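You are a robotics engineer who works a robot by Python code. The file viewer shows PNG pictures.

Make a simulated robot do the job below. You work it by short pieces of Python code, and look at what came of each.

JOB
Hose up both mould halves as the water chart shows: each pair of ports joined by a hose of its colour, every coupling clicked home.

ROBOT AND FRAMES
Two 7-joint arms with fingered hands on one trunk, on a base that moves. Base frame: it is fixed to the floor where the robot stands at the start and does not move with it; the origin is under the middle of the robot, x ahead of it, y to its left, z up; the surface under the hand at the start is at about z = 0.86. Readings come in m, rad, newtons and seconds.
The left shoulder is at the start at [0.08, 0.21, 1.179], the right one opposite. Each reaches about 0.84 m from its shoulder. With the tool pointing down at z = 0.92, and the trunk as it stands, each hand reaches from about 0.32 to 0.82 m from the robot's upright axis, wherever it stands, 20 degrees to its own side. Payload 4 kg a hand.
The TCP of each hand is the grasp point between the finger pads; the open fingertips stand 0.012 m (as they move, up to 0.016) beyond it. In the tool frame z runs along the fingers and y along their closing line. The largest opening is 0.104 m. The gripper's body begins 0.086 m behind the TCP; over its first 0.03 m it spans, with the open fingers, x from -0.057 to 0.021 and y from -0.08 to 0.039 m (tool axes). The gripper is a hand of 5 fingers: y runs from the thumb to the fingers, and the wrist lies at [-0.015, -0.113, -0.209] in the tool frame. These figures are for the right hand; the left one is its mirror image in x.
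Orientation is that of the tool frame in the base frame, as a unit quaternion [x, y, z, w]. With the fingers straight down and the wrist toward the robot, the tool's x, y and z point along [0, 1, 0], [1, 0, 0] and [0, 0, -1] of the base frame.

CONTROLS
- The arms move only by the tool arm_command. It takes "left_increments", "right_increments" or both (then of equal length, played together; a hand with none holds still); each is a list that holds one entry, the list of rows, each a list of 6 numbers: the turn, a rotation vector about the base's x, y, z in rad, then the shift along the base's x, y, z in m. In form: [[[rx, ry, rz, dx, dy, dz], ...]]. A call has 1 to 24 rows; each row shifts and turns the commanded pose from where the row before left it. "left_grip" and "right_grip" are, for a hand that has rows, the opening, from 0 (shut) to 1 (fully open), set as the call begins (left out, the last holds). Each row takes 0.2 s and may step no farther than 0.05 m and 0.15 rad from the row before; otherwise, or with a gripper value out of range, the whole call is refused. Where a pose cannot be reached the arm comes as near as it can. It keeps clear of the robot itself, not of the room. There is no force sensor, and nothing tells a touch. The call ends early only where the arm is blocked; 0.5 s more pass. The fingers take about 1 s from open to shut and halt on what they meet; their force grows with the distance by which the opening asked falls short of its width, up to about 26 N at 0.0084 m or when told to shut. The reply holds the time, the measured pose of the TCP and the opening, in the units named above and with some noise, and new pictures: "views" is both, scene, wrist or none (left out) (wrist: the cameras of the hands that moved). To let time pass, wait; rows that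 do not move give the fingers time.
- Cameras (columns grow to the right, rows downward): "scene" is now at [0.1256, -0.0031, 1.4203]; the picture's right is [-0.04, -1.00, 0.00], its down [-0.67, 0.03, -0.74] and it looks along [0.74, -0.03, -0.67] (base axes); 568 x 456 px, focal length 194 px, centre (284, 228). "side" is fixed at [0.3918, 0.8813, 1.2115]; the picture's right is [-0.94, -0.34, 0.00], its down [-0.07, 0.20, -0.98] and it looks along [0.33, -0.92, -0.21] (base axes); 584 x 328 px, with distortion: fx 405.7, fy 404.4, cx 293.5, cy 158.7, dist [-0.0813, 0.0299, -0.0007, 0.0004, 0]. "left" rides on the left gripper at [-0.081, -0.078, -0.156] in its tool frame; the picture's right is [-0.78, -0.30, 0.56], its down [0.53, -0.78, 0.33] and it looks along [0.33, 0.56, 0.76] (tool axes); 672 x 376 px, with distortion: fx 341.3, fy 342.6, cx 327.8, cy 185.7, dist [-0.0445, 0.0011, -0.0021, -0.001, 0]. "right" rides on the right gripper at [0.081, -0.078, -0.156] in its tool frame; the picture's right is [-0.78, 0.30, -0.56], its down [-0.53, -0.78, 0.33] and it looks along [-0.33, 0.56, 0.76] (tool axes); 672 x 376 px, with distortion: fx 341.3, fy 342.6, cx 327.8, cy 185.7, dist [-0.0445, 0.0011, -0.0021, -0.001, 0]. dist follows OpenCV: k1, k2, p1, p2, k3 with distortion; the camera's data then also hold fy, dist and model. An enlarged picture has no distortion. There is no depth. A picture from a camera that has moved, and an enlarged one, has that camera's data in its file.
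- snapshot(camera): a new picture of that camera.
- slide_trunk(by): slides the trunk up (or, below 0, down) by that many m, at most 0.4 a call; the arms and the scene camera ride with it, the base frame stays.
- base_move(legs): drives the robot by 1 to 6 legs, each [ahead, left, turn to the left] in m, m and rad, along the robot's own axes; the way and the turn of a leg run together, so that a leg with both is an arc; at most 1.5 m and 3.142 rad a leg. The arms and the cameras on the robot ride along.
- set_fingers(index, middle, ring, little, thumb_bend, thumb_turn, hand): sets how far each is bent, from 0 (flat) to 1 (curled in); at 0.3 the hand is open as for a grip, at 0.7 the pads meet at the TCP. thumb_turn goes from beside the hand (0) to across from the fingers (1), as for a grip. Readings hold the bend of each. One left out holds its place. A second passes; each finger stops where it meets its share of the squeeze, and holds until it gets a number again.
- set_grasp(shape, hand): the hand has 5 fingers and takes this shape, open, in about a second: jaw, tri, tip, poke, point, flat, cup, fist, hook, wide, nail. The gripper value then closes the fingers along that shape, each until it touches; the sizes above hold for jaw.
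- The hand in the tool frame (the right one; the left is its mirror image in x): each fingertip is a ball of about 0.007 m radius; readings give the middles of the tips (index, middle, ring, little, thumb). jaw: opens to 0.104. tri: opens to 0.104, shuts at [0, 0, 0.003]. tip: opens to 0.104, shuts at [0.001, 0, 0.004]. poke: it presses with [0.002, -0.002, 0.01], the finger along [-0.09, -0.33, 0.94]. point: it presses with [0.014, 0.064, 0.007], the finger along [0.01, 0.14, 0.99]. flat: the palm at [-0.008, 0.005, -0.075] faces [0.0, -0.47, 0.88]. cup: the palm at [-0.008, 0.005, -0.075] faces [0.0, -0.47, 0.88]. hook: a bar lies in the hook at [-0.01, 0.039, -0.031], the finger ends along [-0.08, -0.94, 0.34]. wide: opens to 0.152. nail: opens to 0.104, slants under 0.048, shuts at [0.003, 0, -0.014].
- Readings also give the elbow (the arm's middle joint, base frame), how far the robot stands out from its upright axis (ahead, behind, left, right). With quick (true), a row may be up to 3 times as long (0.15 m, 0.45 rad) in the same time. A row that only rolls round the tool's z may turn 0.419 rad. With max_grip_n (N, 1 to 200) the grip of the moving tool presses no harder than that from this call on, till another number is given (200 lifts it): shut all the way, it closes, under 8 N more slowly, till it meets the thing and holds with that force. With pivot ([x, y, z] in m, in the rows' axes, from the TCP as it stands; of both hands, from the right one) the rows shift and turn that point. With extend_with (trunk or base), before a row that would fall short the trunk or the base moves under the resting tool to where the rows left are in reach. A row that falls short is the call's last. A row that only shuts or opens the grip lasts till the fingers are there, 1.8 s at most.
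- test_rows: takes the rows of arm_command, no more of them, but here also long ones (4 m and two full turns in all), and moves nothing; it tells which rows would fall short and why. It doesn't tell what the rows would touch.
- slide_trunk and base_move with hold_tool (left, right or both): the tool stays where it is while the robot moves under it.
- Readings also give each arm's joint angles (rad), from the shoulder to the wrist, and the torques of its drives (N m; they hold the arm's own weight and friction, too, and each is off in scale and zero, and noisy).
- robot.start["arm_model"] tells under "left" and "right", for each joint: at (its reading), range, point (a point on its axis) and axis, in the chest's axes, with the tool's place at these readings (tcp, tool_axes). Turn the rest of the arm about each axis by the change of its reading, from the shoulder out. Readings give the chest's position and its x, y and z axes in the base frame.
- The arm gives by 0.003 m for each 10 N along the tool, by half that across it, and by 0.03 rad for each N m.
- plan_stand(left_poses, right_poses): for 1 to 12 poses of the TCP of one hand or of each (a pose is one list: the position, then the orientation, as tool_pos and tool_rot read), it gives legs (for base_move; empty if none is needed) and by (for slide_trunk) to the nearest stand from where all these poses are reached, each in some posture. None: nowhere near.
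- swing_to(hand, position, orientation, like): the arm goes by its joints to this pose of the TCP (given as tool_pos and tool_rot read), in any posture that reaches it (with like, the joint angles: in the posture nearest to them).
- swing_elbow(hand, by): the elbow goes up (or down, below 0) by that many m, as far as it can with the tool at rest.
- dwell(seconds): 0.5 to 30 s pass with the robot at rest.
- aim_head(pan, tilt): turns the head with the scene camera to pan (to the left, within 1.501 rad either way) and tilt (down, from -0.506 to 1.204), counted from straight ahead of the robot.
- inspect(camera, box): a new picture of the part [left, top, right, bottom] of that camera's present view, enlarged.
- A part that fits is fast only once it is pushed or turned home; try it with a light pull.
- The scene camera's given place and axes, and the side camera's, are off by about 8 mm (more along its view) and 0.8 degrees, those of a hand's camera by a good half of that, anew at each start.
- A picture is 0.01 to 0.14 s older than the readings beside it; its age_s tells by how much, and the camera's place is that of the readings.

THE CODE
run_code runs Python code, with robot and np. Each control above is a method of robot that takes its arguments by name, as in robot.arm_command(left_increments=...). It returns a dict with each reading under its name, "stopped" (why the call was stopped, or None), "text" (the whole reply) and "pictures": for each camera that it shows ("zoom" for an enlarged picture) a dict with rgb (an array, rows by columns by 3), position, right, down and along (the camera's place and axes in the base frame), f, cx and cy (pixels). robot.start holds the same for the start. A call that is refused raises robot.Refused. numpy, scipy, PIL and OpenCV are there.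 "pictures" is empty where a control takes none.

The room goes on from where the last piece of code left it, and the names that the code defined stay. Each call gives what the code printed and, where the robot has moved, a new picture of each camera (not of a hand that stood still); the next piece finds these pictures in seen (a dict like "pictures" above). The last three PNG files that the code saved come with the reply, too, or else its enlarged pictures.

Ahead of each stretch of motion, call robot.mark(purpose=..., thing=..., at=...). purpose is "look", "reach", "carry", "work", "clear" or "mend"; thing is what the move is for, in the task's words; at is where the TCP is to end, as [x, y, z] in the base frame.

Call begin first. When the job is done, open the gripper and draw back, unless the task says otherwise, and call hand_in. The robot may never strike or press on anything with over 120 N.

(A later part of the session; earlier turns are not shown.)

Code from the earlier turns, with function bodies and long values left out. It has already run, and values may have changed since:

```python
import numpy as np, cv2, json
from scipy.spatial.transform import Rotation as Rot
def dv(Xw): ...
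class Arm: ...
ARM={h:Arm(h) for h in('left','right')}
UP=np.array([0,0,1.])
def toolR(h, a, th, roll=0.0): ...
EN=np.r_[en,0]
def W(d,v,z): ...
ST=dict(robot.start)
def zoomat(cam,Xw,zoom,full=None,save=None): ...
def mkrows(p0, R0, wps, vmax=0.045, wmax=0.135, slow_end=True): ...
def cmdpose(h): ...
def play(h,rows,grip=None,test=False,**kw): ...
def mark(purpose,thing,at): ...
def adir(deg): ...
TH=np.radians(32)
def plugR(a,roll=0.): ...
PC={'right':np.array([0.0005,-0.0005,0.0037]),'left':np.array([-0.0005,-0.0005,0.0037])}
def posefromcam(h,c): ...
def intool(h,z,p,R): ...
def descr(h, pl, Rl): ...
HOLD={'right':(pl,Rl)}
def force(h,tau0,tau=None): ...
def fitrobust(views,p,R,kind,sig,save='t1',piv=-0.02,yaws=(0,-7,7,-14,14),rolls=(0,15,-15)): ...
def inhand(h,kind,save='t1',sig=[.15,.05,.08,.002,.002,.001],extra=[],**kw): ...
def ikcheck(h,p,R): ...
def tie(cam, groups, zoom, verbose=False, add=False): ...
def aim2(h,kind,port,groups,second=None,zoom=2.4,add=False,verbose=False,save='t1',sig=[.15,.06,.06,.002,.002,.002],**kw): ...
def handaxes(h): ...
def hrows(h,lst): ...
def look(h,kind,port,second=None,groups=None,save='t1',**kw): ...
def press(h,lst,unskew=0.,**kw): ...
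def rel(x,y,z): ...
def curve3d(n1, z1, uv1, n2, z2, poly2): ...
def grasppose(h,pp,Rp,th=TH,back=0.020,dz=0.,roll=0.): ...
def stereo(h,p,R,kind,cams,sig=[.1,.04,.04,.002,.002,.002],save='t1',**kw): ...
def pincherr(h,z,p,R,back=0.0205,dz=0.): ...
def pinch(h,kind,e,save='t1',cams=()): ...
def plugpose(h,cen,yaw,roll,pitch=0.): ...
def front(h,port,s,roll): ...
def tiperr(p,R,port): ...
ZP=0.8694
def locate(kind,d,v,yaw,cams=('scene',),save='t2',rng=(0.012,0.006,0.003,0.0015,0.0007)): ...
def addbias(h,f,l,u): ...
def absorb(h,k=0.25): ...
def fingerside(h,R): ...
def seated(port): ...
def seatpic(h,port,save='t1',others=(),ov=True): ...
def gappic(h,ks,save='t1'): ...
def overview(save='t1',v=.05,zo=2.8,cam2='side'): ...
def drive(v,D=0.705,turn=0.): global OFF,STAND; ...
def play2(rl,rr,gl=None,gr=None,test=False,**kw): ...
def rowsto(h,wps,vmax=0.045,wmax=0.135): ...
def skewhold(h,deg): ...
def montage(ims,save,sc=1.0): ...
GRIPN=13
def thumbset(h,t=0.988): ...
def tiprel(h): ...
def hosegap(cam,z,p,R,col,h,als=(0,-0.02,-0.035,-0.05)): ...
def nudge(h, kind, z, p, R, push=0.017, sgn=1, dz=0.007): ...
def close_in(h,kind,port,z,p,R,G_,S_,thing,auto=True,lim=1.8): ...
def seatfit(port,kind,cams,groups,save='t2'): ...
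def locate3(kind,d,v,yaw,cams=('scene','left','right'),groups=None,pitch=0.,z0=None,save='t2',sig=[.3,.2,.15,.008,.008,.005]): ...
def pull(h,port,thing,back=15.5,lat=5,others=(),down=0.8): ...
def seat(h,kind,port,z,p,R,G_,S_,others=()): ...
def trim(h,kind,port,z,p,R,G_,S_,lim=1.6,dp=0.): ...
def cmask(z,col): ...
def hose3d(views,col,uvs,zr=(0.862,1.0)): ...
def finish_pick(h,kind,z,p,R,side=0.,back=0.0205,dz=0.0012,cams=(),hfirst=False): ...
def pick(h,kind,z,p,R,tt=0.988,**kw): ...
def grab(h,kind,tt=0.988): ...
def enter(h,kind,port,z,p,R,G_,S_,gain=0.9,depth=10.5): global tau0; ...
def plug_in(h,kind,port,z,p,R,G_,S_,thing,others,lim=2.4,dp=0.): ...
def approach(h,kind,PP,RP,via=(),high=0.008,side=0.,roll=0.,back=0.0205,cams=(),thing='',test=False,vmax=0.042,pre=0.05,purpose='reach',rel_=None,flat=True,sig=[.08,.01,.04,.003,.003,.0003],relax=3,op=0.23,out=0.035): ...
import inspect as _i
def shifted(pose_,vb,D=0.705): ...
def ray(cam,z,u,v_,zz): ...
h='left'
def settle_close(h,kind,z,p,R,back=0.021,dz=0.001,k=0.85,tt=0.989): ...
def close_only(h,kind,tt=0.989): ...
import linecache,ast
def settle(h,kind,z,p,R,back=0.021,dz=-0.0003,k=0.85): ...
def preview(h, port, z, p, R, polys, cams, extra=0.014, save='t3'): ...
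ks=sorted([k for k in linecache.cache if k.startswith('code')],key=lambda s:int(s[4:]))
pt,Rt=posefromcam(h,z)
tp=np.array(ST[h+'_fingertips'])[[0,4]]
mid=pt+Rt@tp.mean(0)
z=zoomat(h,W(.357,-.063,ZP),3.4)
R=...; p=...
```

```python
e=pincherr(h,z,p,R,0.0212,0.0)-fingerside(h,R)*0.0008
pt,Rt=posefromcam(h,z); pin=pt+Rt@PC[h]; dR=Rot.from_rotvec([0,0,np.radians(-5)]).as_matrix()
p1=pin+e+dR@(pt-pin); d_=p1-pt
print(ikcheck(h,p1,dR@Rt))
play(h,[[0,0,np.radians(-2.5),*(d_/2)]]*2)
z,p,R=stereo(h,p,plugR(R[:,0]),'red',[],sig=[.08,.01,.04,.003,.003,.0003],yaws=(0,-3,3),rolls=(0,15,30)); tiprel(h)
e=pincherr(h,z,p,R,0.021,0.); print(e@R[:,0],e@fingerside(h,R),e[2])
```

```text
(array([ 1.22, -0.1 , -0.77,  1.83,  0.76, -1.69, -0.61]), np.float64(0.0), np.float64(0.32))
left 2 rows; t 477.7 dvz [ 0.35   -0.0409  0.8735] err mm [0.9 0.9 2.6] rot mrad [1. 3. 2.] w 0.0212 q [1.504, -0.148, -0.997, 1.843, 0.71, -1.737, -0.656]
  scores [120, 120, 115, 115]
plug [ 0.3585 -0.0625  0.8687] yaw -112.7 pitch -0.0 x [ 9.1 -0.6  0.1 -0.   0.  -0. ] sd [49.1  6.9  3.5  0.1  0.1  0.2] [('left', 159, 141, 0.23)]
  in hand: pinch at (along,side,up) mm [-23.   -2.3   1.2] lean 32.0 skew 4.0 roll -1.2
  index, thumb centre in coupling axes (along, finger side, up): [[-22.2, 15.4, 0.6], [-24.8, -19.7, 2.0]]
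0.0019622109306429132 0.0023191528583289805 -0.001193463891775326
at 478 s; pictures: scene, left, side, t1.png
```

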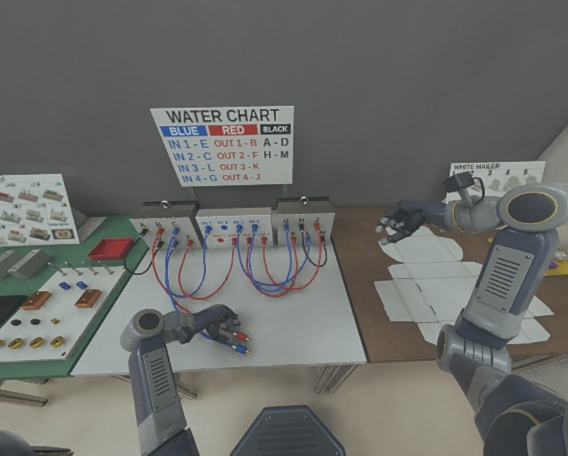

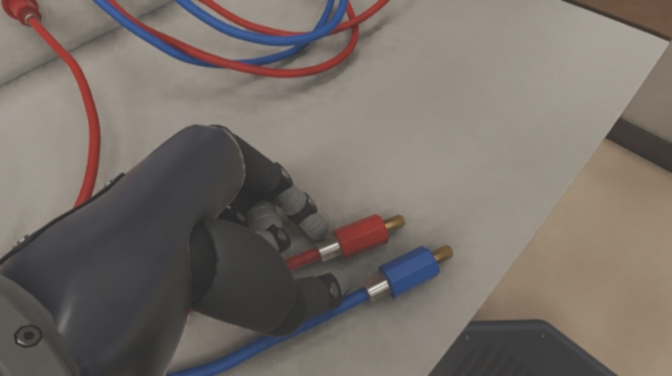

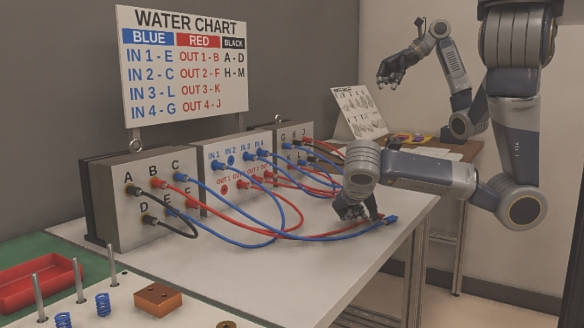

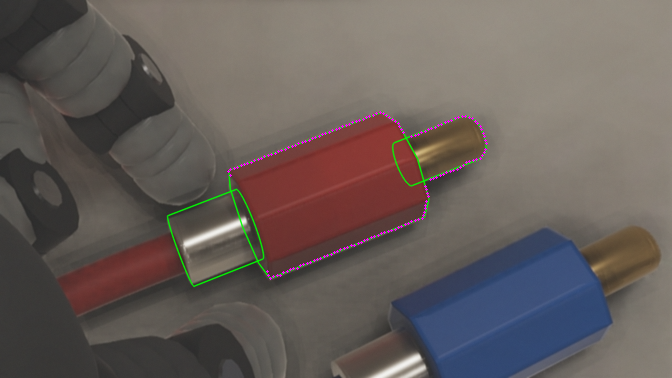

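```python
a_=R[:,0].copy(); a_[2]=0
play(h,[[0,0,0,*(a_*0.0012-UP*0.001+fingerside(h,R)*0.0004)]])
z,p,R=stereo(h,p,R,'red',[],sig=[.08,.01,.04,.003,.003,.0003],yaws=(0,-3,3)); tiprel(h)
e=pincherr(h,z,p,R,0.021,0.); print(e@R[:,0],e@fingerside(h,R),e[2])
if -0.0006<e@R[:,0]<0.002 and abs(e[2])<0.0013:
    play(h,[[0]*6],grip=0.0,max_grip_n=GRIPN); print(ST[h+'_fingertips'][0],ST[h+'_fingertips'][4])
    z,p,R=inhand(h,'red',save='t2',yaws=(0,-7,7,-14,14,-21,21)); tiprel(h)
```

```text
left 1 rows; t 478.2 dvz [ 0.3511 -0.0419  0.8732] err mm [-0.1  1.1  3.3] rot mrad [4. 7. 4.] w 0.0213 q [1.501, -0.154, -0.997, 1.843, 0.705, -1.733, -0.656]
  scores [121, 120]
plug [ 0.3594 -0.0633  0.8686] yaw -112.6 pitch 0.0 x [11.1 -1.3 -0.5 -0.   0.  -0. ] sd [46.8  6.9  3.4  0.1  0.1  0.2] [('left', 160, 143, 0.22)]
  in hand: pinch at (along,side,up) mm [-21.2  -1.7   0.6] lean 32.0 skew 4.0 roll -1.6
  index, thumb centre in coupling axes (along, finger side, up): [[-20.5, 15.9, 0.0], [-23.1, -19.2, 1.4]]
0.00022579195509200294 0.0017500336509425512 -0.0005860664967123341
left 1 rows; t 478.9 dvz [ 0.3514 -0.043   0.8709] err mm [-0.5 -0.1  1. ] rot mrad [ 2. -1.  0.] w 0.0088 q [1.501, -0.161, -0.991, 1.847, 0.702, -1.733, -0.667]
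[-0.0009, 0.0108, 0.0037] [-0.0008, -0.0137, 0.0029]
  scores [120, 119, 118, 122]
plug [ 0.3621 -0.064   0.8689] yaw -113.9 pitch -0.2 x [72.6 -1.2  0.3 -0.  -0.1  0. ] sd [57.4  9.1  4.3  0.2  0.2  0.5] [('left', 157, 141, 0.18)]
  in hand: pinch at (along,side,up) mm [-21.5   0.8   0.1] lean 31.9 skew 2.9 roll -2.4
  index, thumb centre in coupling axes (along, finger side, up): [[-20.6, 12.1, 0.4], [-22.4, -12.4, 1.0]]
at 479 s; pictures: scene, left, side, t1.png, t2.png
```

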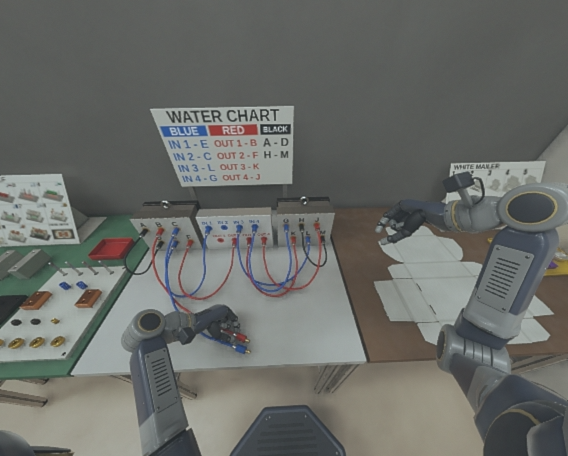

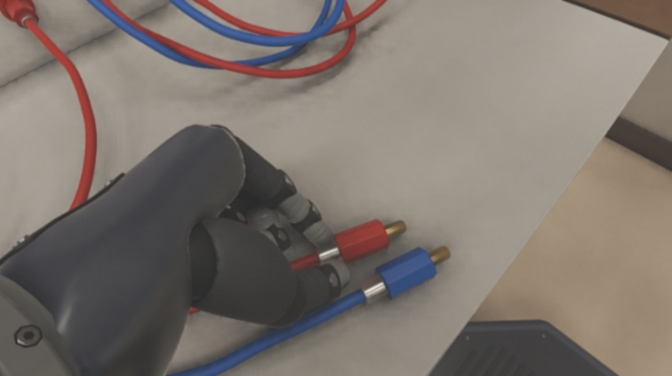

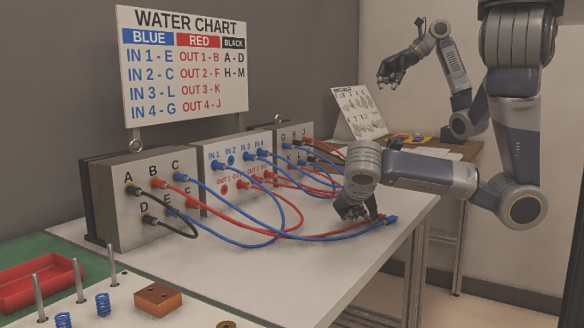

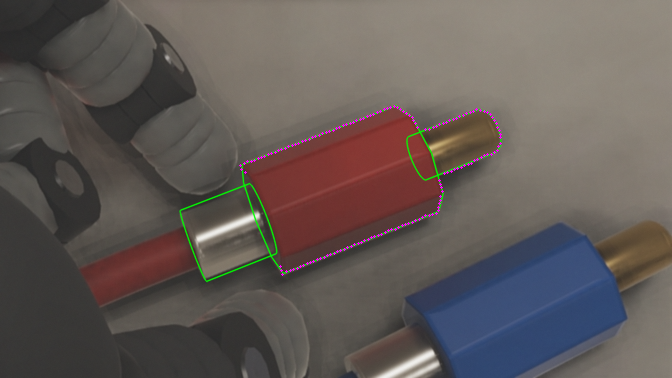

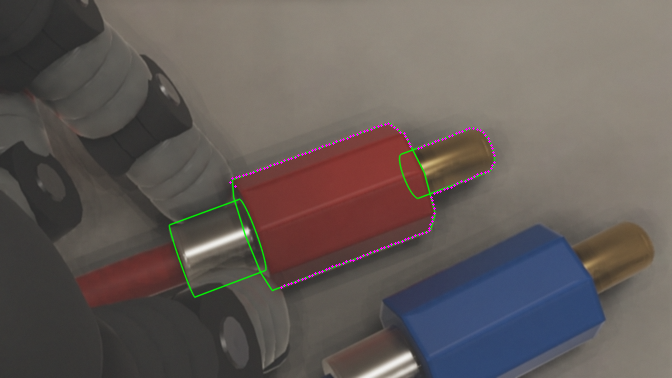

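```python
za=zoomat(h,p-R[:,0]*0.018,6); zb=zoomat('side',p-R[:,0]*0.018,6); zc=zoomat('scene',p-R[:,0]*0.018,6)
montage([za['rgb'],zb['rgb'],zc['rgb']],'t1')
r=robot.test_rows(left_increments=[[[0,0,0,0,0,0.0]]]); print(r['text'])
print(ST['left_joint torques'],ST['left_bend'],ST['left_grip_width'])
```

```text
every row is in reach
left fingertips at the last pose, as now bent (base frame): [[0.53, -0.013, 0.867], [0.541, 0.023, 0.906], [0.55, 0.04, 0.904], [0.557, 0.05, 0.904], [0.511, 0.003, 0.868]]
[0.59, 2.54, -1.43, 6.27, 0.68, 0.32, -0.05] [0.66, 0.93, 0.95, 0.96, 0.66, 1.0] 0.0088
at 479 s; pictures: scene, side, t1.png
```

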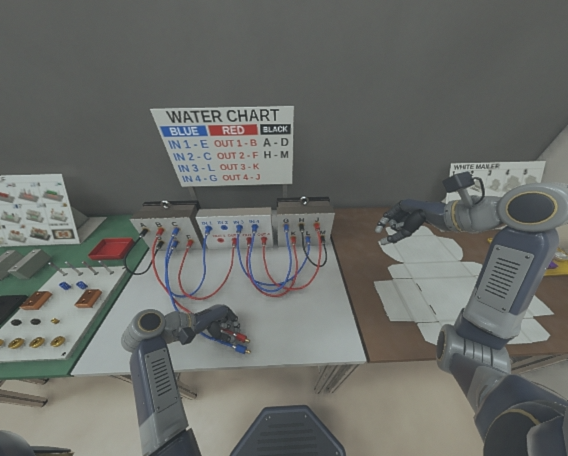

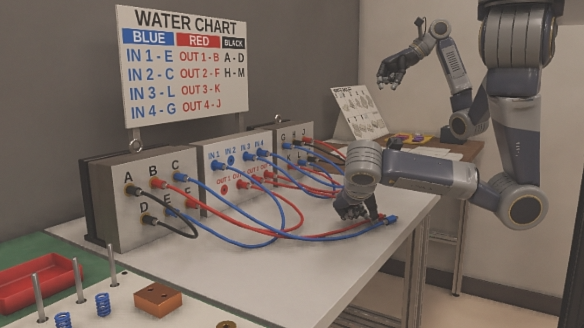

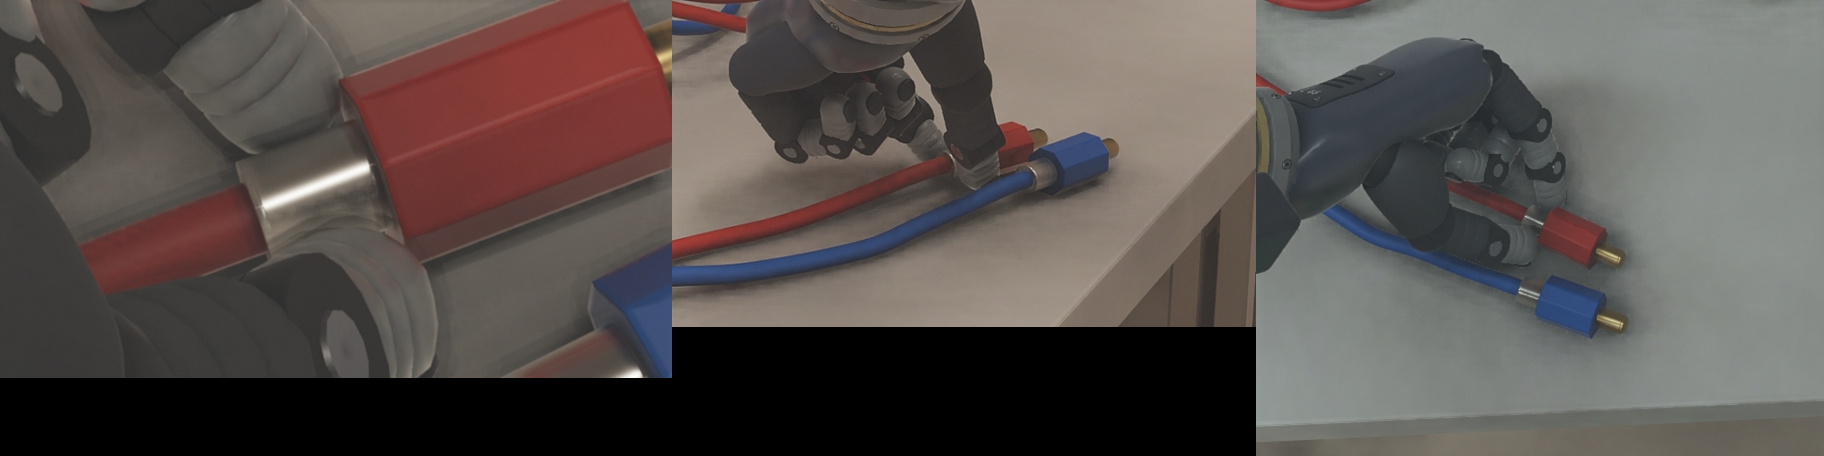

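```python
thumbset(h,0.988)
t=np.array(ST[h+'_fingertips'])[[0,4]]; print('gap',np.linalg.norm(t[0]-t[1]))
z,p,R=inhand(h,'red',save='t2',yaws=(0,-7,7,-14,14,-21,21,28,-28)); tiprel(h)
```

```text
thumb set: tips [-0.0009, 0.0075, 0.0046] [-0.0019, -0.0141, 0.0036] w 0.0084
gap 0.021646246787838302
  scores [130, 130, 131, 127]
plug [ 0.3637 -0.0636  0.8703] yaw -114.6 pitch 1.6 x [-40.1  -0.   -0.3   0.    0.   -0.1] sd [62.9  8.7  3.9  0.1  0.1  0.4] [('left', 160, 148, 0.17)]
  in hand: pinch at (along,side,up) mm [-22.8   2.9   0.7] lean 30.2 skew 2.2 roll 0.4
  index, thumb centre in coupling axes (along, finger side, up): [[-21.7, 10.9, 0.1], [-22.2, -10.7, 1.5]]
at 480 s; pictures: scene, side, t2.png
```

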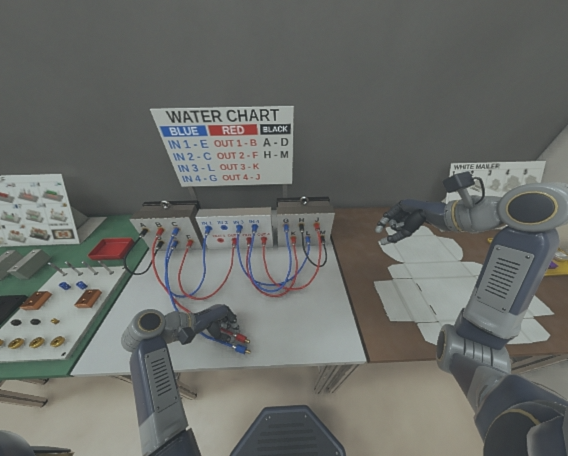

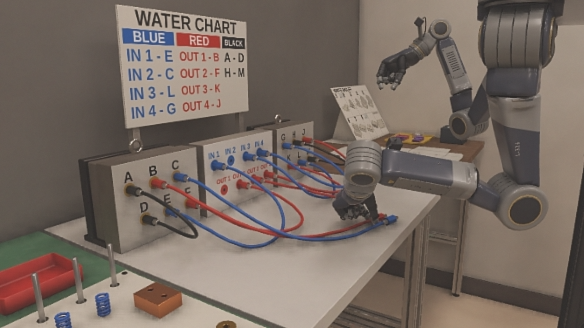

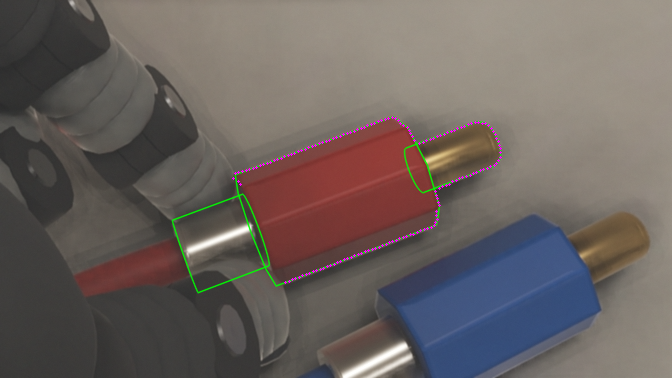

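```python
w=[plugpose(h,W(.352,-.058,.905),-108,0,3),
   plugpose(h,W(.315,-.045,.952),-82,-3,3),
   plugpose(h,W(.255,-.012,.97),-48,-8,3)]
w2=[plugpose(h,W(.19,.028,.968),-20,-15,2),
   plugpose(h,W(.135,.046,.945),-5,-20),
   plugpose(h,W(.085,.057,.921),0,-21),
   front(h,'O1',0.024,-21)]
rows=rowsto(h,w,0.026,0.125); rall=rowsto(h,w+w2,0.03,0.14); print(len(rows),len(rall))
t=robot.test_rows(left_increments=[np.array(rall).tolist()[:23]+[[0,0,0,*(EN*0.047)]]]); print(t['text'][:200])
ms=[ikcheck(h,*x) for x in w+w2]; print([(m[1],m[2]) for m in ms])
if 'every row' in t['text'] and min(m[2] for m in ms)>0.1:
    mark('carry','red hose coupling to OUT 1',w2[-1][0])
    play(h,rows); absorb(h)
    print(ST[h+'_fingertips'][0],ST[h+'_fingertips'][4])
    z,p,R=inhand(h,'red',save='t1',yaws=(0,-7,7,-14,14),sig=[.15,.12,.08,.002,.002,.002]); tiprel(h)
    overview('ov',v=0.0)
```

```text
11 19
every row is in reach
left fingertips at the last pose, as now bent (base frame): [[0.865, 0.037, 0.919], [0.825, 0.022, 0.953], [0.807, 0.023, 0.951], [0.794, 0.025, 0.951], [0.859, 0.015, 0.913]]
[(np.float64(0.0), np.float64(0.31)), (np.float64(0.0), np.float64(0.39)), (np.float64(0.0), np.float64(0.31)), (np.float64(0.0), np.float64(0.07)), (np.float64(0.0381), np.float64(0.0)), (np.float64(0.175), np.float64(0.0)), (np.float64(0.253), np.float64(0.0))]
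at 480 s; pictures: scene, side
```

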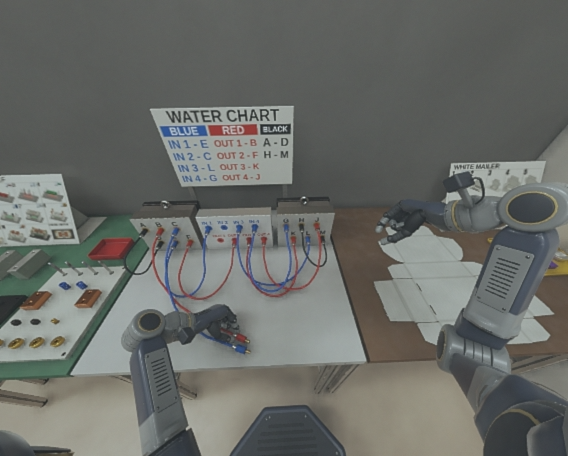

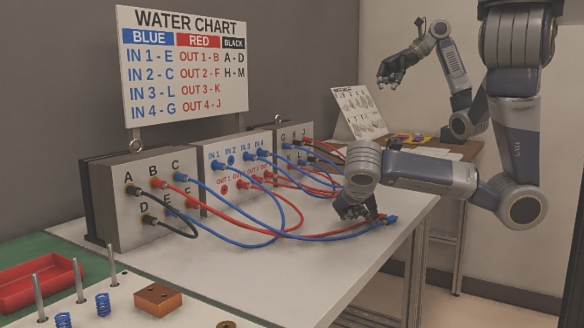

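```python
def ikpath(h,ws,q=None):
    C=np.array(ST['chest axes']).T; q=np.array(ST[h+'_joint angles']) if q is None else q; out=[]
    for p_,R_ in ws:
        q,e,m=ARM[h].ik(C.T@(p_-ST['chest position']),C.T@R_,q,it=40,cent=0.02); out.append((round(float(e),4),round(float(m),2))); print('  ',q.round(2),out[-1])
    return out
pe,Re=w2[-1]
ms=ikpath(h,w+w2+[(pe+EN*0.047,Re)])
```

```text
[ 1.24 -0.07 -0.78  1.92  0.79 -1.7  -0.44] (0.0, 0.31)
   [ 1.11 -0.23 -0.63  2.18  0.59 -1.48 -0.13] (0.0, 0.39)
   [ 1.06 -0.42 -0.86  2.25 -0.11 -1.02  0.46] (0.0, 0.31)
   [ 1.49 -0.48 -1.49  1.96 -1.04 -0.97  1.22] (0.0, 0.38)
   [ 1.87 -0.74 -1.68  1.56 -1.64 -0.92  1.61] (0.0066, 0.0)
   [ 1.87 -0.91 -1.62  1.28 -2.01 -0.84  1.88] (0.1693, 0.0)
   [ 1.87 -0.95 -1.61  1.19 -2.11 -0.81  1.94] (0.248, 0.0)
   [ 1.87 -1.   -1.62  1.07 -2.21 -0.81  1.99] (0.3466, 0.0)
at 480 s; pictures: none, as the robot has not moved
```

```python
w=[plugpose(h,W(.352,-.058,.905),-108,0,3),
   plugpose(h,W(.315,-.045,.952),-82,2,3),
   plugpose(h,W(.255,-.012,.972),-46,4,2)]
w2=[plugpose(h,W(.195,.022,.975),-16,-2,1),
   plugpose(h,W(.14,.042,.952),-3,-14),
   plugpose(h,W(.088,.056,.922),0,-20),
   front(h,'O1',0.024,-21)]
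pe,Re=w2[-1]
ms=ikpath(h,w+w2+[(pe+EN*0.047,Re)])
rall=rowsto(h,w+w2,0.03,0.14); print(len(rall))
t=robot.test_rows(left_increments=[np.array(rall).tolist()[:23]+[[0,0,0,*(EN*0.047)]]]); print({k:v for k,v in t.items() if k!='pictures'})
print([(j['range']) for j in robot.start['arm_model']['left']['joints']] if 'joints' in robot.start['arm_model']['left'] else robot.start['arm_model']['left'].keys())
```

```text
[ 1.24 -0.07 -0.78  1.92  0.79 -1.7  -0.44] (0.0, 0.31)
   [ 1.11 -0.13 -0.69  2.16  0.58 -1.56  0.  ] (0.0, 0.41)
   [ 0.98 -0.09 -0.88  2.23 -0.02 -1.4   0.79] (0.0, 0.34)
   [ 0.64  0.26 -1.    2.   -0.5  -1.66  1.65] (0.0, 0.34)
   [ 0.27  0.43 -0.8   1.6  -0.72 -1.75  1.9 ] (0.0, 0.26)
   [ 0.09  0.53 -0.63  1.26 -0.8  -1.64  2.01] (0.0, 0.37)
   [-0.01  0.62 -0.49  1.07 -0.84 -1.54  2.03] (0.0, 0.46)
   [-0.1   0.77 -0.39  0.8  -0.86 -1.44  2.08] (0.0, 0.57)
20
{'stopped': None, 'text': 'every row is in reach\nleft fingertips at the last pose, as now bent (base frame): [[0.865, 0.037, 0.919], [0.825, 0.022, 0.953], [0.807, 0.023, 0.951], [0.794, 0.025, 0.951], [0.859, 0.015, 0.913]]', 'every row is in reach': '', 'left fingertips at the last pose, as now bent (base frame)': [[0.865, 0.037, 0.919], [0.825, 0.022, 0.953], [0.807, 0.023, 0.951], [0.794, 0.025, 0.951], [0.859, 0.015, 0.913]]}
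dict_keys(['at', 'range', 'point', 'axis', 'slides', 'tcp', 'tool_axes'])
at 480 s; pictures: scene, side
```

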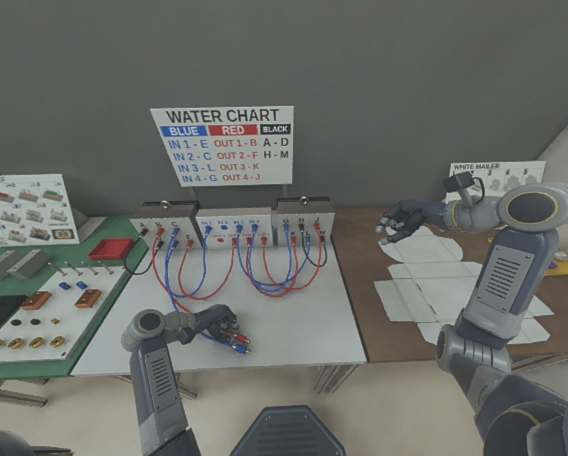

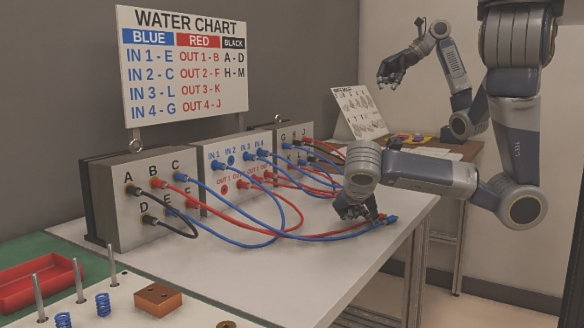

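```python
rows=rowsto(h,w+w2[:1],0.027,0.125); print(len(rows))
mark('carry','red hose coupling to OUT 1',w2[-1][0])
play(h,rows); absorb(h)
print(ST[h+'_fingertips'][0],ST[h+'_fingertips'][4])
z,p,R=inhand(h,'red',save='t1',yaws=(0,-7,7,-14,14),sig=[.15,.12,.08,.002,.002,.002]); tiprel(h)
overview('ov',v=0.0)
```

```text
16
left 16 rows; t 483.4 dvz [0.2162 0.0306 0.9792] err mm [ 2.  -1.5  0.9] rot mrad [ 2.  2. -0.] w 0.0058 q [1.707, -0.625, -1.637, 2.018, -0.934, -1.154, 1.068]
[-0.0009, 0.0075, 0.0043] [-0.0021, -0.0139, 0.0039]
  scores [0, 0, 0, 0]
plug [0.1946 0.0213 0.9755] yaw -16.1 pitch 0.8 x [0. 0. 0. 0. 0. 0.] sd [150. 120.  80.   2.   2.   2.] []
  in hand: pinch at (along,side,up) mm [-22.8   2.9   0.7] lean 30.2 skew 2.2 roll 0.4
  index, thumb centre in coupling axes (along, finger side, up): [[-21.9, 10.9, 0.4], [-21.8, -10.6, 1.3]]
at 483 s; pictures: scene, left, side, ov.png
```

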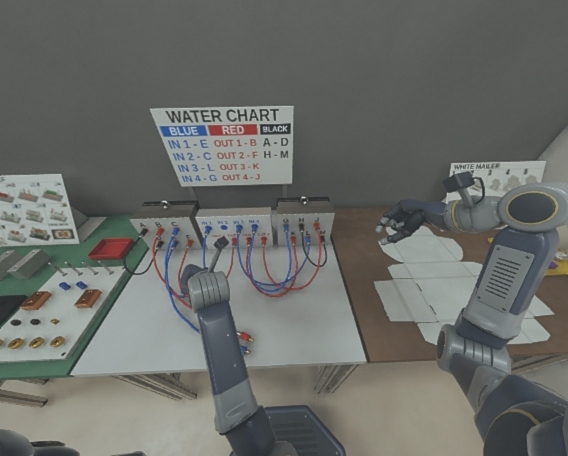

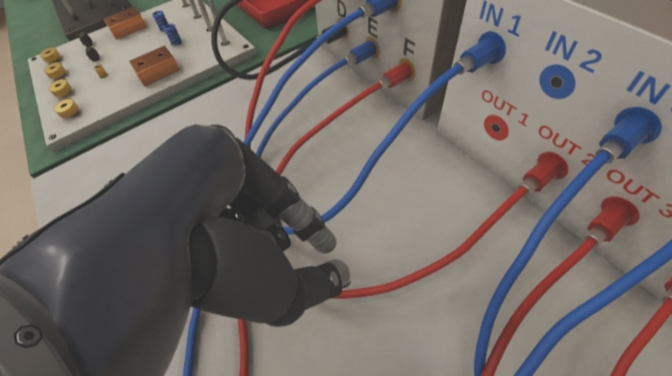

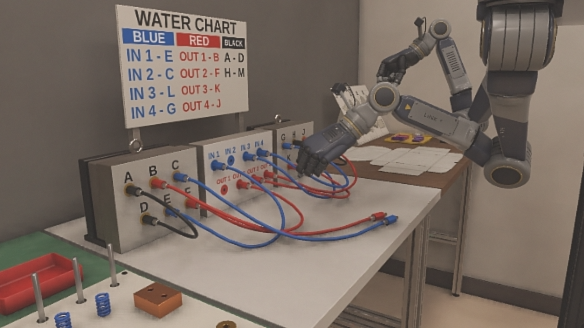

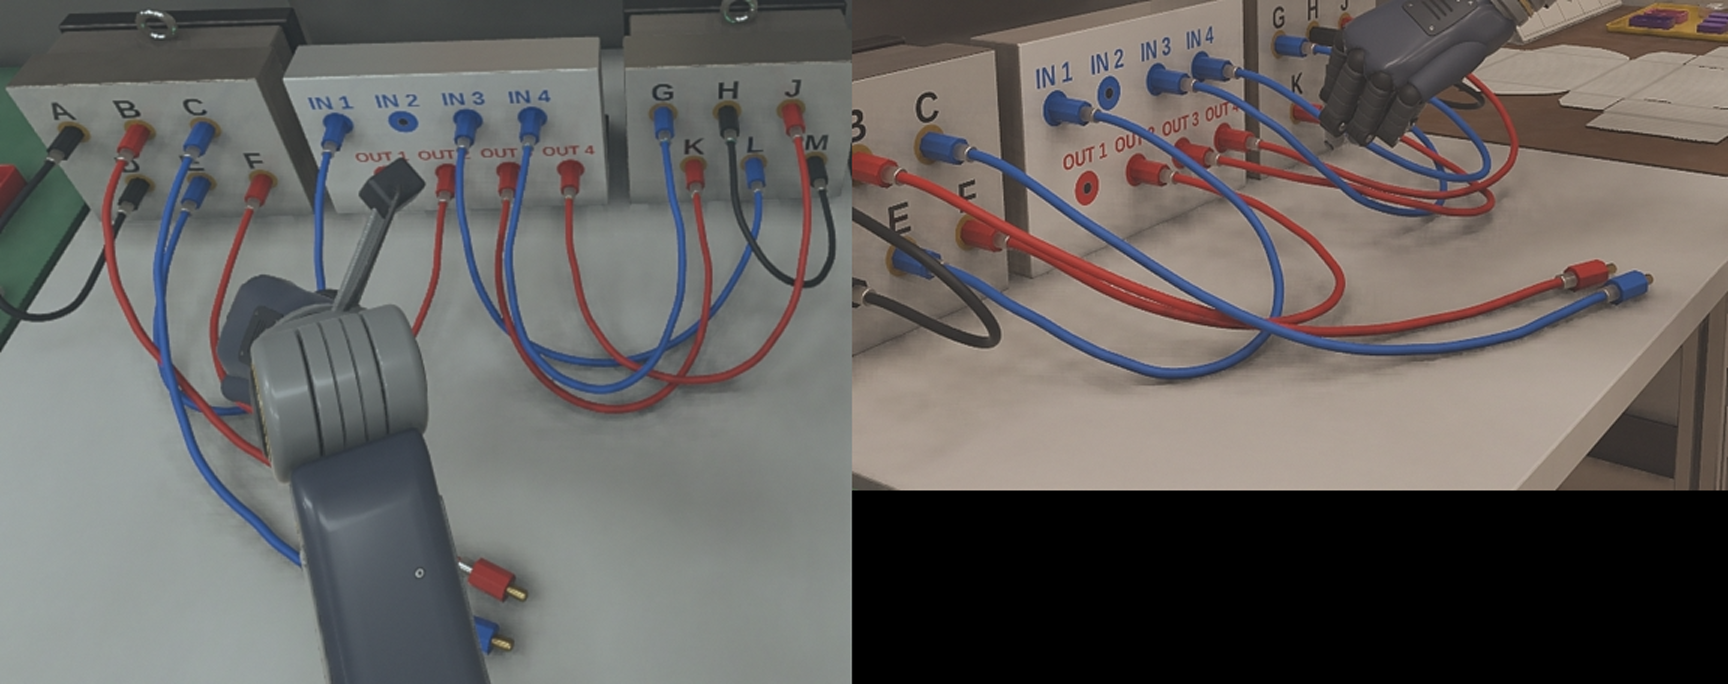

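```python
print('elbow',dv(np.array(ST['left_elbow'])))
print(robot.start['arm_model']['left']['range'])
P8,R8=locate('red',.358,-.074,-116,cams=('side','scene'),save='t2')
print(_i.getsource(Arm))
```

```text
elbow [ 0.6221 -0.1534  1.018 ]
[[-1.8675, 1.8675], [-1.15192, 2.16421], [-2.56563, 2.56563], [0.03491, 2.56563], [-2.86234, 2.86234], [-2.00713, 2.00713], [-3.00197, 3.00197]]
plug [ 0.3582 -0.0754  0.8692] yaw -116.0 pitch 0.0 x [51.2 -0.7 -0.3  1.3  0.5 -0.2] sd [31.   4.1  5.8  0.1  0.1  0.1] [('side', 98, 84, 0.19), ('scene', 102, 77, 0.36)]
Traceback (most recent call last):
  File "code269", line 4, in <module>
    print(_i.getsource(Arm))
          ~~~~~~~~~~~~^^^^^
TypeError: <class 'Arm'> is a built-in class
at 483 s; pictures: t2.png
```

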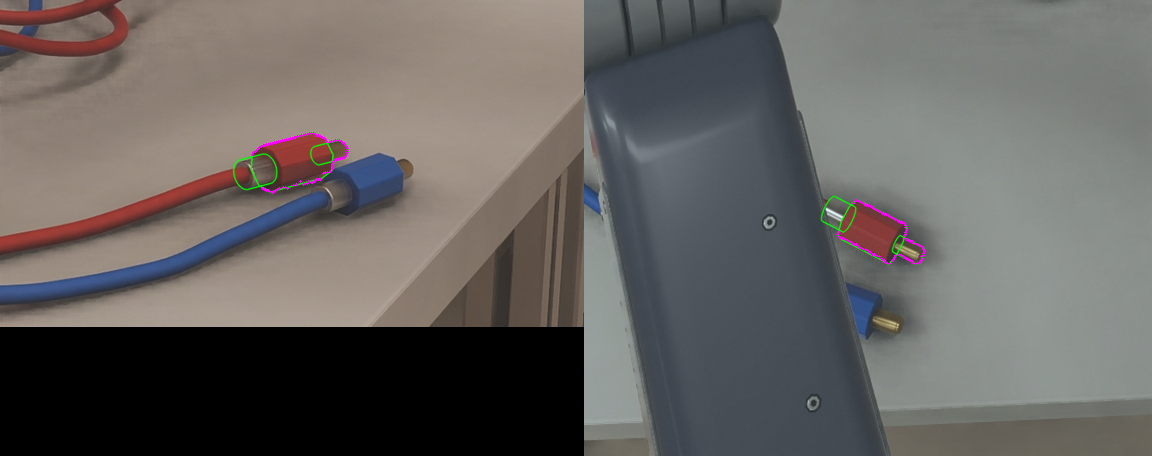

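```python
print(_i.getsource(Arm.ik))
def simrows(h,q,p0,R0,rows,cent=0.0,it=6):
    C=np.array(ST['chest axes']).T; q=np.array(q,float); p_,R_=p0.copy(),R0.copy(); out=[]
    for r in np.array(rows):
        for k in range(3):
            p_=p_+r[3:]/3; R_=Rot.from_rotvec(r[:3]/3).as_matrix()@R_
            q,e,m=ARM[h].ik(C.T@(p_-ST['chest position']),C.T@R_,q,it=it,cent=cent)
        out.append(np.r_[q,e,m])
    return np.array(out)
pc,Rc=cmdpose(h); rows=np.array(rows)
ps,Rs=pc.copy(),Rc.copy()
for r in rows[::-1]: ps=ps-r[3:]; Rs=Rot.from_rotvec(-r[:3]).as_matrix()@Rs
q0=[1.501,-0.161,-0.991,1.847,0.702,-1.733,-0.667]
for cent in (0,0.0005,0.002,0.005,0.02):
    o=simrows(h,q0,ps,Rs,rows,cent); print(cent,o[-1].round(2))
print(ST['left_joint angles'])
```

```text
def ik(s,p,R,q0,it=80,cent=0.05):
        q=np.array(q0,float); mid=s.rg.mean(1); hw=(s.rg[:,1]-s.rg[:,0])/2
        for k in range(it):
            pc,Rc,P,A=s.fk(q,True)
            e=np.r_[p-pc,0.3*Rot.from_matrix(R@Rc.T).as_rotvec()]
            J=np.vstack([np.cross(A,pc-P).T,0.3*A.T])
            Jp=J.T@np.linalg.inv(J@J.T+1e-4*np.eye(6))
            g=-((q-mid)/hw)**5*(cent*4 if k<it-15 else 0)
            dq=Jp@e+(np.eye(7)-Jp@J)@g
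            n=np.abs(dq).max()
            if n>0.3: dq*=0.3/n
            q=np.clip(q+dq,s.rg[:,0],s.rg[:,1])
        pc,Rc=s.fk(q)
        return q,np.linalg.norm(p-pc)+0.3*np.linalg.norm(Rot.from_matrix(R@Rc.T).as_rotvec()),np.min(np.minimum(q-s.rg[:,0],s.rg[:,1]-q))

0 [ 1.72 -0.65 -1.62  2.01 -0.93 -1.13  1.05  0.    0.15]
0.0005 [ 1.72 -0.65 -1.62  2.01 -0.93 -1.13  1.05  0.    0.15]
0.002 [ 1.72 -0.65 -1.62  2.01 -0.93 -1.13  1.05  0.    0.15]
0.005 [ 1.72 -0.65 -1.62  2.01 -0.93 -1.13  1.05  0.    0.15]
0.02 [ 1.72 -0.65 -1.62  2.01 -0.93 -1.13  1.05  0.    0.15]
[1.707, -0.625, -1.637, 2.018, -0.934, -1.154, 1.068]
at 483 s; pictures: none, as the robot has not moved
```

```python
pc,Rc=cmdpose(h); qn=ST['left_joint angles']
HOLD[h]=(np.array(HOLD[h][0]),HOLD[h][1])
R0=plugR(np.r_[R8[:2,0],0]); R0b=plugR(adir(-119)); pg,Rg=grasppose(h,P8,R0b,back=0.0215,dz=0.0012); p1=pg+UP*0.008
def carry(r1,r2,r3):
    return [plugpose(h,W(.35,-.068,.905),-108,r1*0.3,3),plugpose(h,W(.315,-.05,.952),-82,r1,3),plugpose(h,W(.255,-.012,.972),-46,r2,2),plugpose(h,W(.195,.022,.975),-16,r3,1),
       plugpose(h,W(.14,.042,.952),-3,-14),plugpose(h,W(.088,.056,.922),0,-20),front(h,'O1',0.024,-21)]
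for rb in (0,-10,-20):
    via=[(W(.275,0.0,.975),toolR(h,adir(-60),TH,np.radians(rb)))]
    rr=mkrows(pc,Rc,via+[(p1+(UP*0.6-Rg[:,2]*0.4)*0.05,Rg),(p1,Rg)],0.042,0.145)
    o=simrows(h,qn,pc,Rc,rr,it=3); print('return',rb,o[-1].round(2),o[:,-1].min().round(2))
    for r in ((2,4,-2),(8,14,6),(12,20,12)):
        ws=carry(*r); r2=mkrows(p1,Rg,ws+[(ws[-1][0]+EN*0.047,ws[-1][1])],0.03,0.14)
        o2=simrows(h,o[-1,:7],p1,Rg,r2,it=3); print('    carry',r,o2[-1].round(2),o2[:,-1].min().round(2))
```

```text
return 0 [ 1.48 -0.09 -1.07  1.84  0.76 -1.71 -0.58  0.    0.3 ] 0.19
    carry (2, 4, -2) [ 1.87 -0.99 -1.63  1.07 -2.19 -0.81  1.98  0.35  0.  ] 0.0
    carry (8, 14, 6) [ 0.12  0.9  -1.03  0.81 -0.37 -1.56  2.25  0.    0.44] 0.16
    carry (12, 20, 12) [ 0.12  0.91 -1.04  0.81 -0.36 -1.57  2.26  0.    0.44] 0.15
return -10 [ 1.03 -0.05 -0.66  1.84  0.8  -1.67 -0.55  0.    0.33] 0.22
    carry (2, 4, -2) [ 0.09  0.87 -0.9   0.81 -0.47 -1.55  2.21  0.    0.46] 0.21
    carry (8, 14, 6) [ 0.07  0.86 -0.86  0.81 -0.51 -1.54  2.2   0.    0.47] 0.22
    carry (12, 20, 12) [ 0.07  0.86 -0.86  0.81 -0.51 -1.54  2.2   0.    0.47] 0.22
return -20 [ 0.58 -0.04 -0.23  1.84  0.82 -1.66 -0.53  0.    0.35] 0.25
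    carry (2, 4, -2) [-0.01  0.8  -0.6   0.81 -0.71 -1.49  2.13  0.    0.52] 0.31
    carry (8, 14, 6) [-0.03  0.79 -0.55  0.81 -0.74 -1.48  2.12  0.    0.53] 0.32
    carry (12, 20, 12) [-0.03  0.79 -0.54  0.81 -0.75 -1.48  2.11  0.    0.53] 0.31
at 483 s; pictures: none, as the robot has not moved
```

```python
via=[(W(.275,0.0,.975),toolR(h,adir(-60),TH,np.radians(-15)))]
t=approach(h,'red',P8,plugR(adir(-119)),via=via,test=True,back=0.022,side=-0.001)
if 'every row' in t['text']:
    z,p,R=approach(h,'red',P8,plugR(adir(-119)),via=via,thing='loose coupling of the red hose from B',purpose='mend',cams=(),op=0.19,back=0.022,side=-0.001,sig=[.08,.01,.08,.003,.003,.0003])
    hosegap(h,zoomat(h,p,2),p,R,'blue',h,als=(0.01,0,-0.01,-0.02,-0.035))
```

```text
(array([ 0.98, -0.05, -0.61,  1.84,  0.8 , -1.67, -0.55]), np.float64(0.0), np.float64(0.33))
16 every row is in reach
left fingertips at the last pose, as now bent (base frame): [[0.528, -0.022, 0.878], [0.544, 0.011, 0.916], [0.553, 0.027, 0.915], [0.561, 0.038, 0.915], [0.512, -0.008, 0.879]]
(array([ 0.98, -0.05, -0.61,  1.84,  0.8 , -1.67, -0.55]), np.float64(0.0), np.float64(0.33))
left 15 rows; t 486.9 dvz [ 0.3458 -0.0549  0.8802] err mm [ 1.  -1.1 -1.1] rot mrad [1. 4. 1.] w 0.0186 q [0.742, -0.054, -0.379, 1.845, 0.81, -1.663, -0.546]
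  scores [119, 119]
plug [ 0.3592 -0.0744  0.8694] yaw -115.9 pitch -0.0 x [-2.9  0.4  0.3 -0.  -0.   0.1] sd [52.5  7.   3.5  0.1  0.1  0.2] [('left', 160, 142, 0.22)]
  in hand: pinch at (along,side,up) mm [-22.7   1.9   7.9] lean 32.1 skew 3.0 roll 0.2
pinch err [-2.7 -1.1 -6.7] [0.0001, 0.0163, 0.0033] [-0.0004, -0.0182, 0.003]
   left blue (offset to finger side, width): [(0.01, [(-31.3, 17.7)]), (0, [(-32.7, 17.4)]), (-0.01, []), (-0.02, [(-35.5, 6.3)]), (-0.035, [(-37.3, 6.3)])]
at 487 s; pictures: scene, left, side, t1.png
```

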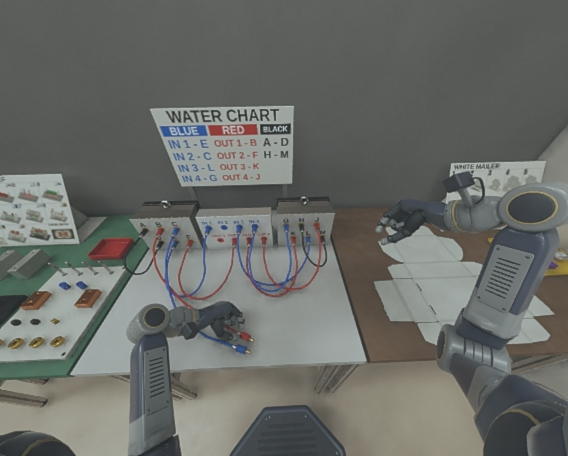

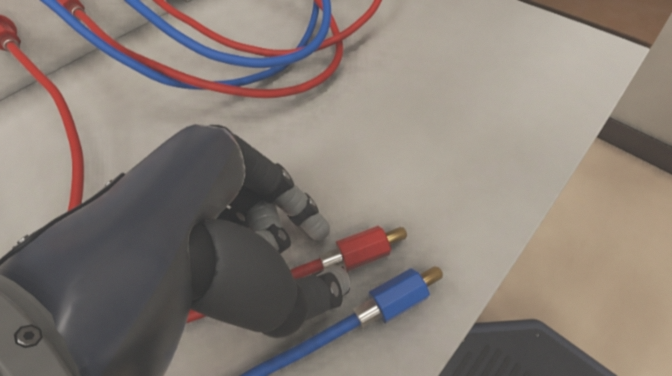

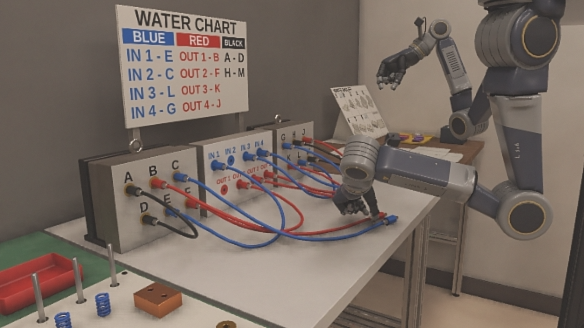

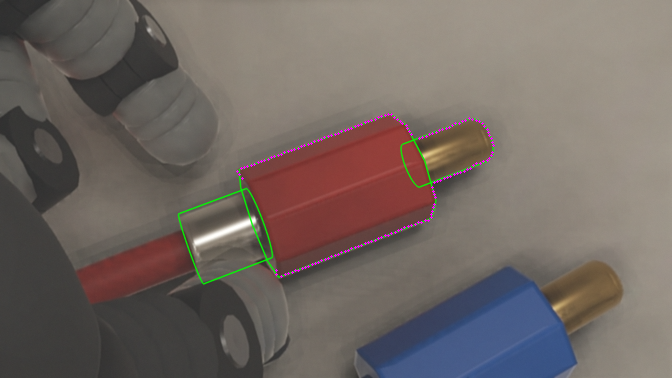

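```python
z,p,R=settle(h,'red',z,p,R,back=0.0222,dz=-0.0002,k=1.25)
e=pincherr(h,z,p,R,0.022,0.); print(e@R[:,0],e@fingerside(h,R),e[2])
if -0.0005<e@R[:,0]<0.0015 and abs(e[2])<0.0013 and -0.0012<e@fingerside(h,R)<0.003:
    play(h,[[0]*6],grip=0.0,max_grip_n=GRIPN); t=np.array(ST[h+'_fingertips'])[[0,4]]; print(t.tolist(),'gap',np.linalg.norm(t[0]-t[1]))
    z,p,R=inhand(h,'red',save='t2',yaws=(0,-7,7,-14,14,-21,21)); tiprel(h)
```

```text
left 2 rows; t 487.6 dvz [ 0.3477 -0.0544  0.8732] err mm [ 1.2 -0.9  0.3] rot mrad [-2.  4.  1.] w 0.0186 q [0.744, -0.066, -0.374, 1.831, 0.805, -1.653, -0.572]
  scores [120, 121]
plug [ 0.3583 -0.0747  0.869 ] yaw -115.9 pitch -0.2 x [ 6.9  0.2  0.2  0.   0.  -0.1] sd [42.3  6.6  3.5  0.1  0.1  0.3] [('left', 162, 147, 0.24)]
  in hand: pinch at (along,side,up) mm [-22.1   0.1   0.3] lean 32.3 skew 3.1 roll 1.2
  index, thumb centre in coupling axes (along, finger side, up): [[-21.9, 16.9, 0.3], [-23.5, -17.6, 0.8]]
8.881646782794247e-05 -9.676219225452497e-05 -0.0002553360269113014
left 1 rows; t 488.9 dvz [ 0.348  -0.0549  0.8731] err mm [ 0.9 -1.4  0.2] rot mrad [-1.  0. -1.] w 0.0061 q [0.744, -0.068, -0.374, 1.831, 0.803, -1.653, -0.571]
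[[-0.0024, 0.0074, 0.004], [-0.0001, -0.0125, 0.0035]] gap 0.020038712533493763
  scores [123, 122, 126, 126]
plug [ 0.362  -0.0736  0.869 ] yaw -122.9 pitch 1.3 x [-25.2  -1.   -0.8   0.    0.1  -0.2] sd [55.7  8.9  3.9  0.1  0.1  0.4] [('left', 168, 150, 0.23)]
  in hand: pinch at (along,side,up) mm [-22.4   1.2   0.8] lean 30.8 skew -3.9 roll -2.2
  index, thumb centre in coupling axes (along, finger side, up): [[-21.2, 9.2, 1.5], [-22.1, -10.8, 0.8]]
at 489 s; pictures: scene, left, side, t1.png, t3.png, t2.png
```

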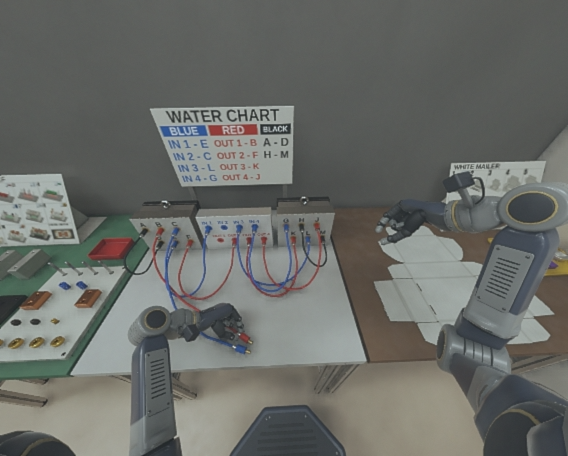

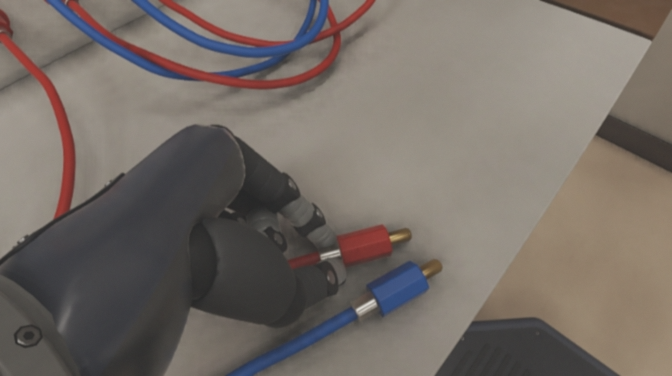

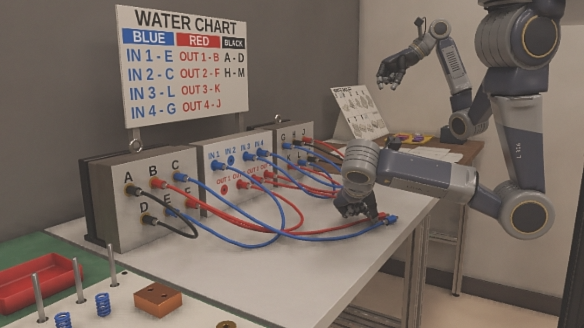

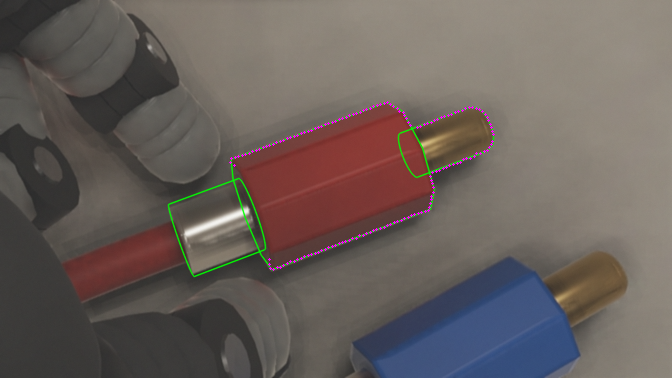

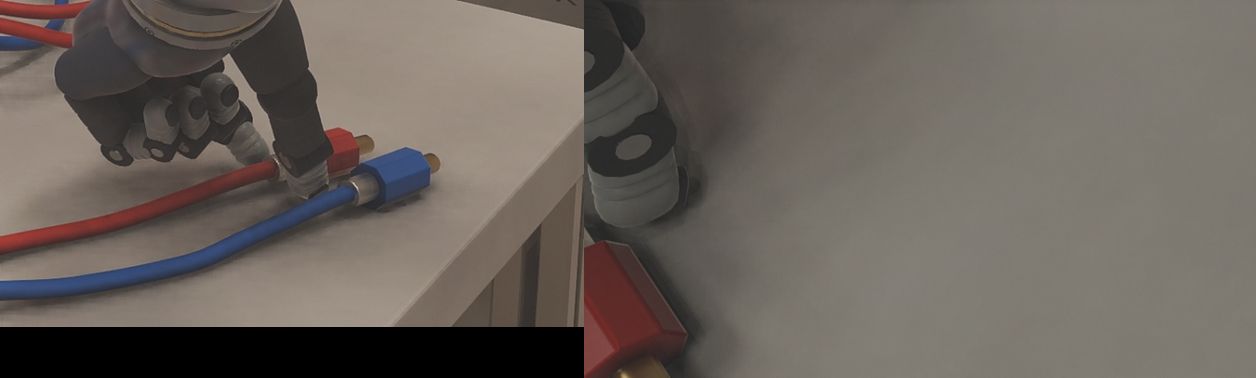

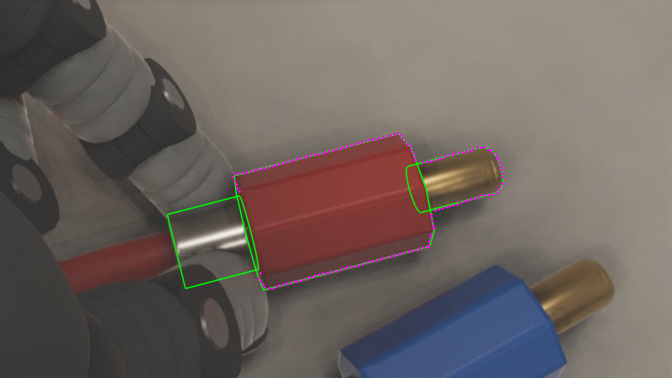

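```python
thumbset(h,0.987)
t=np.array(ST[h+'_fingertips'])[[0,4]]; print('gap',np.linalg.norm(t[0]-t[1]))
z,p,R=inhand(h,'red',save='t2',yaws=(0,-7,7,-14,14,-21,21,28,-28)); tiprel(h)
```

```text
thumb set: tips [-0.0011, 0.009, 0.0037] [-0.0037, -0.0138, 0.0028] w 0.0056
gap 0.022965408770583638
  scores [122, 123, 123, 121]
plug [ 0.3605 -0.0766  0.87  ] yaw -109.2 pitch 1.5 x [-6.3  0.8  0.3 -0.  -0.   0.1] sd [45.9  9.6  4.9  0.2  0.3  0.6] [('left', 157, 149, 0.19)]
  in hand: pinch at (along,side,up) mm [-23.6   2.    1. ] lean 30.6 skew 9.8 roll 4.9
  index, thumb centre in coupling axes (along, finger side, up): [[-21.5, 11.4, 1.2], [-23.6, -11.4, 3.3]]
at 490 s; pictures: scene, side, t2.png
```

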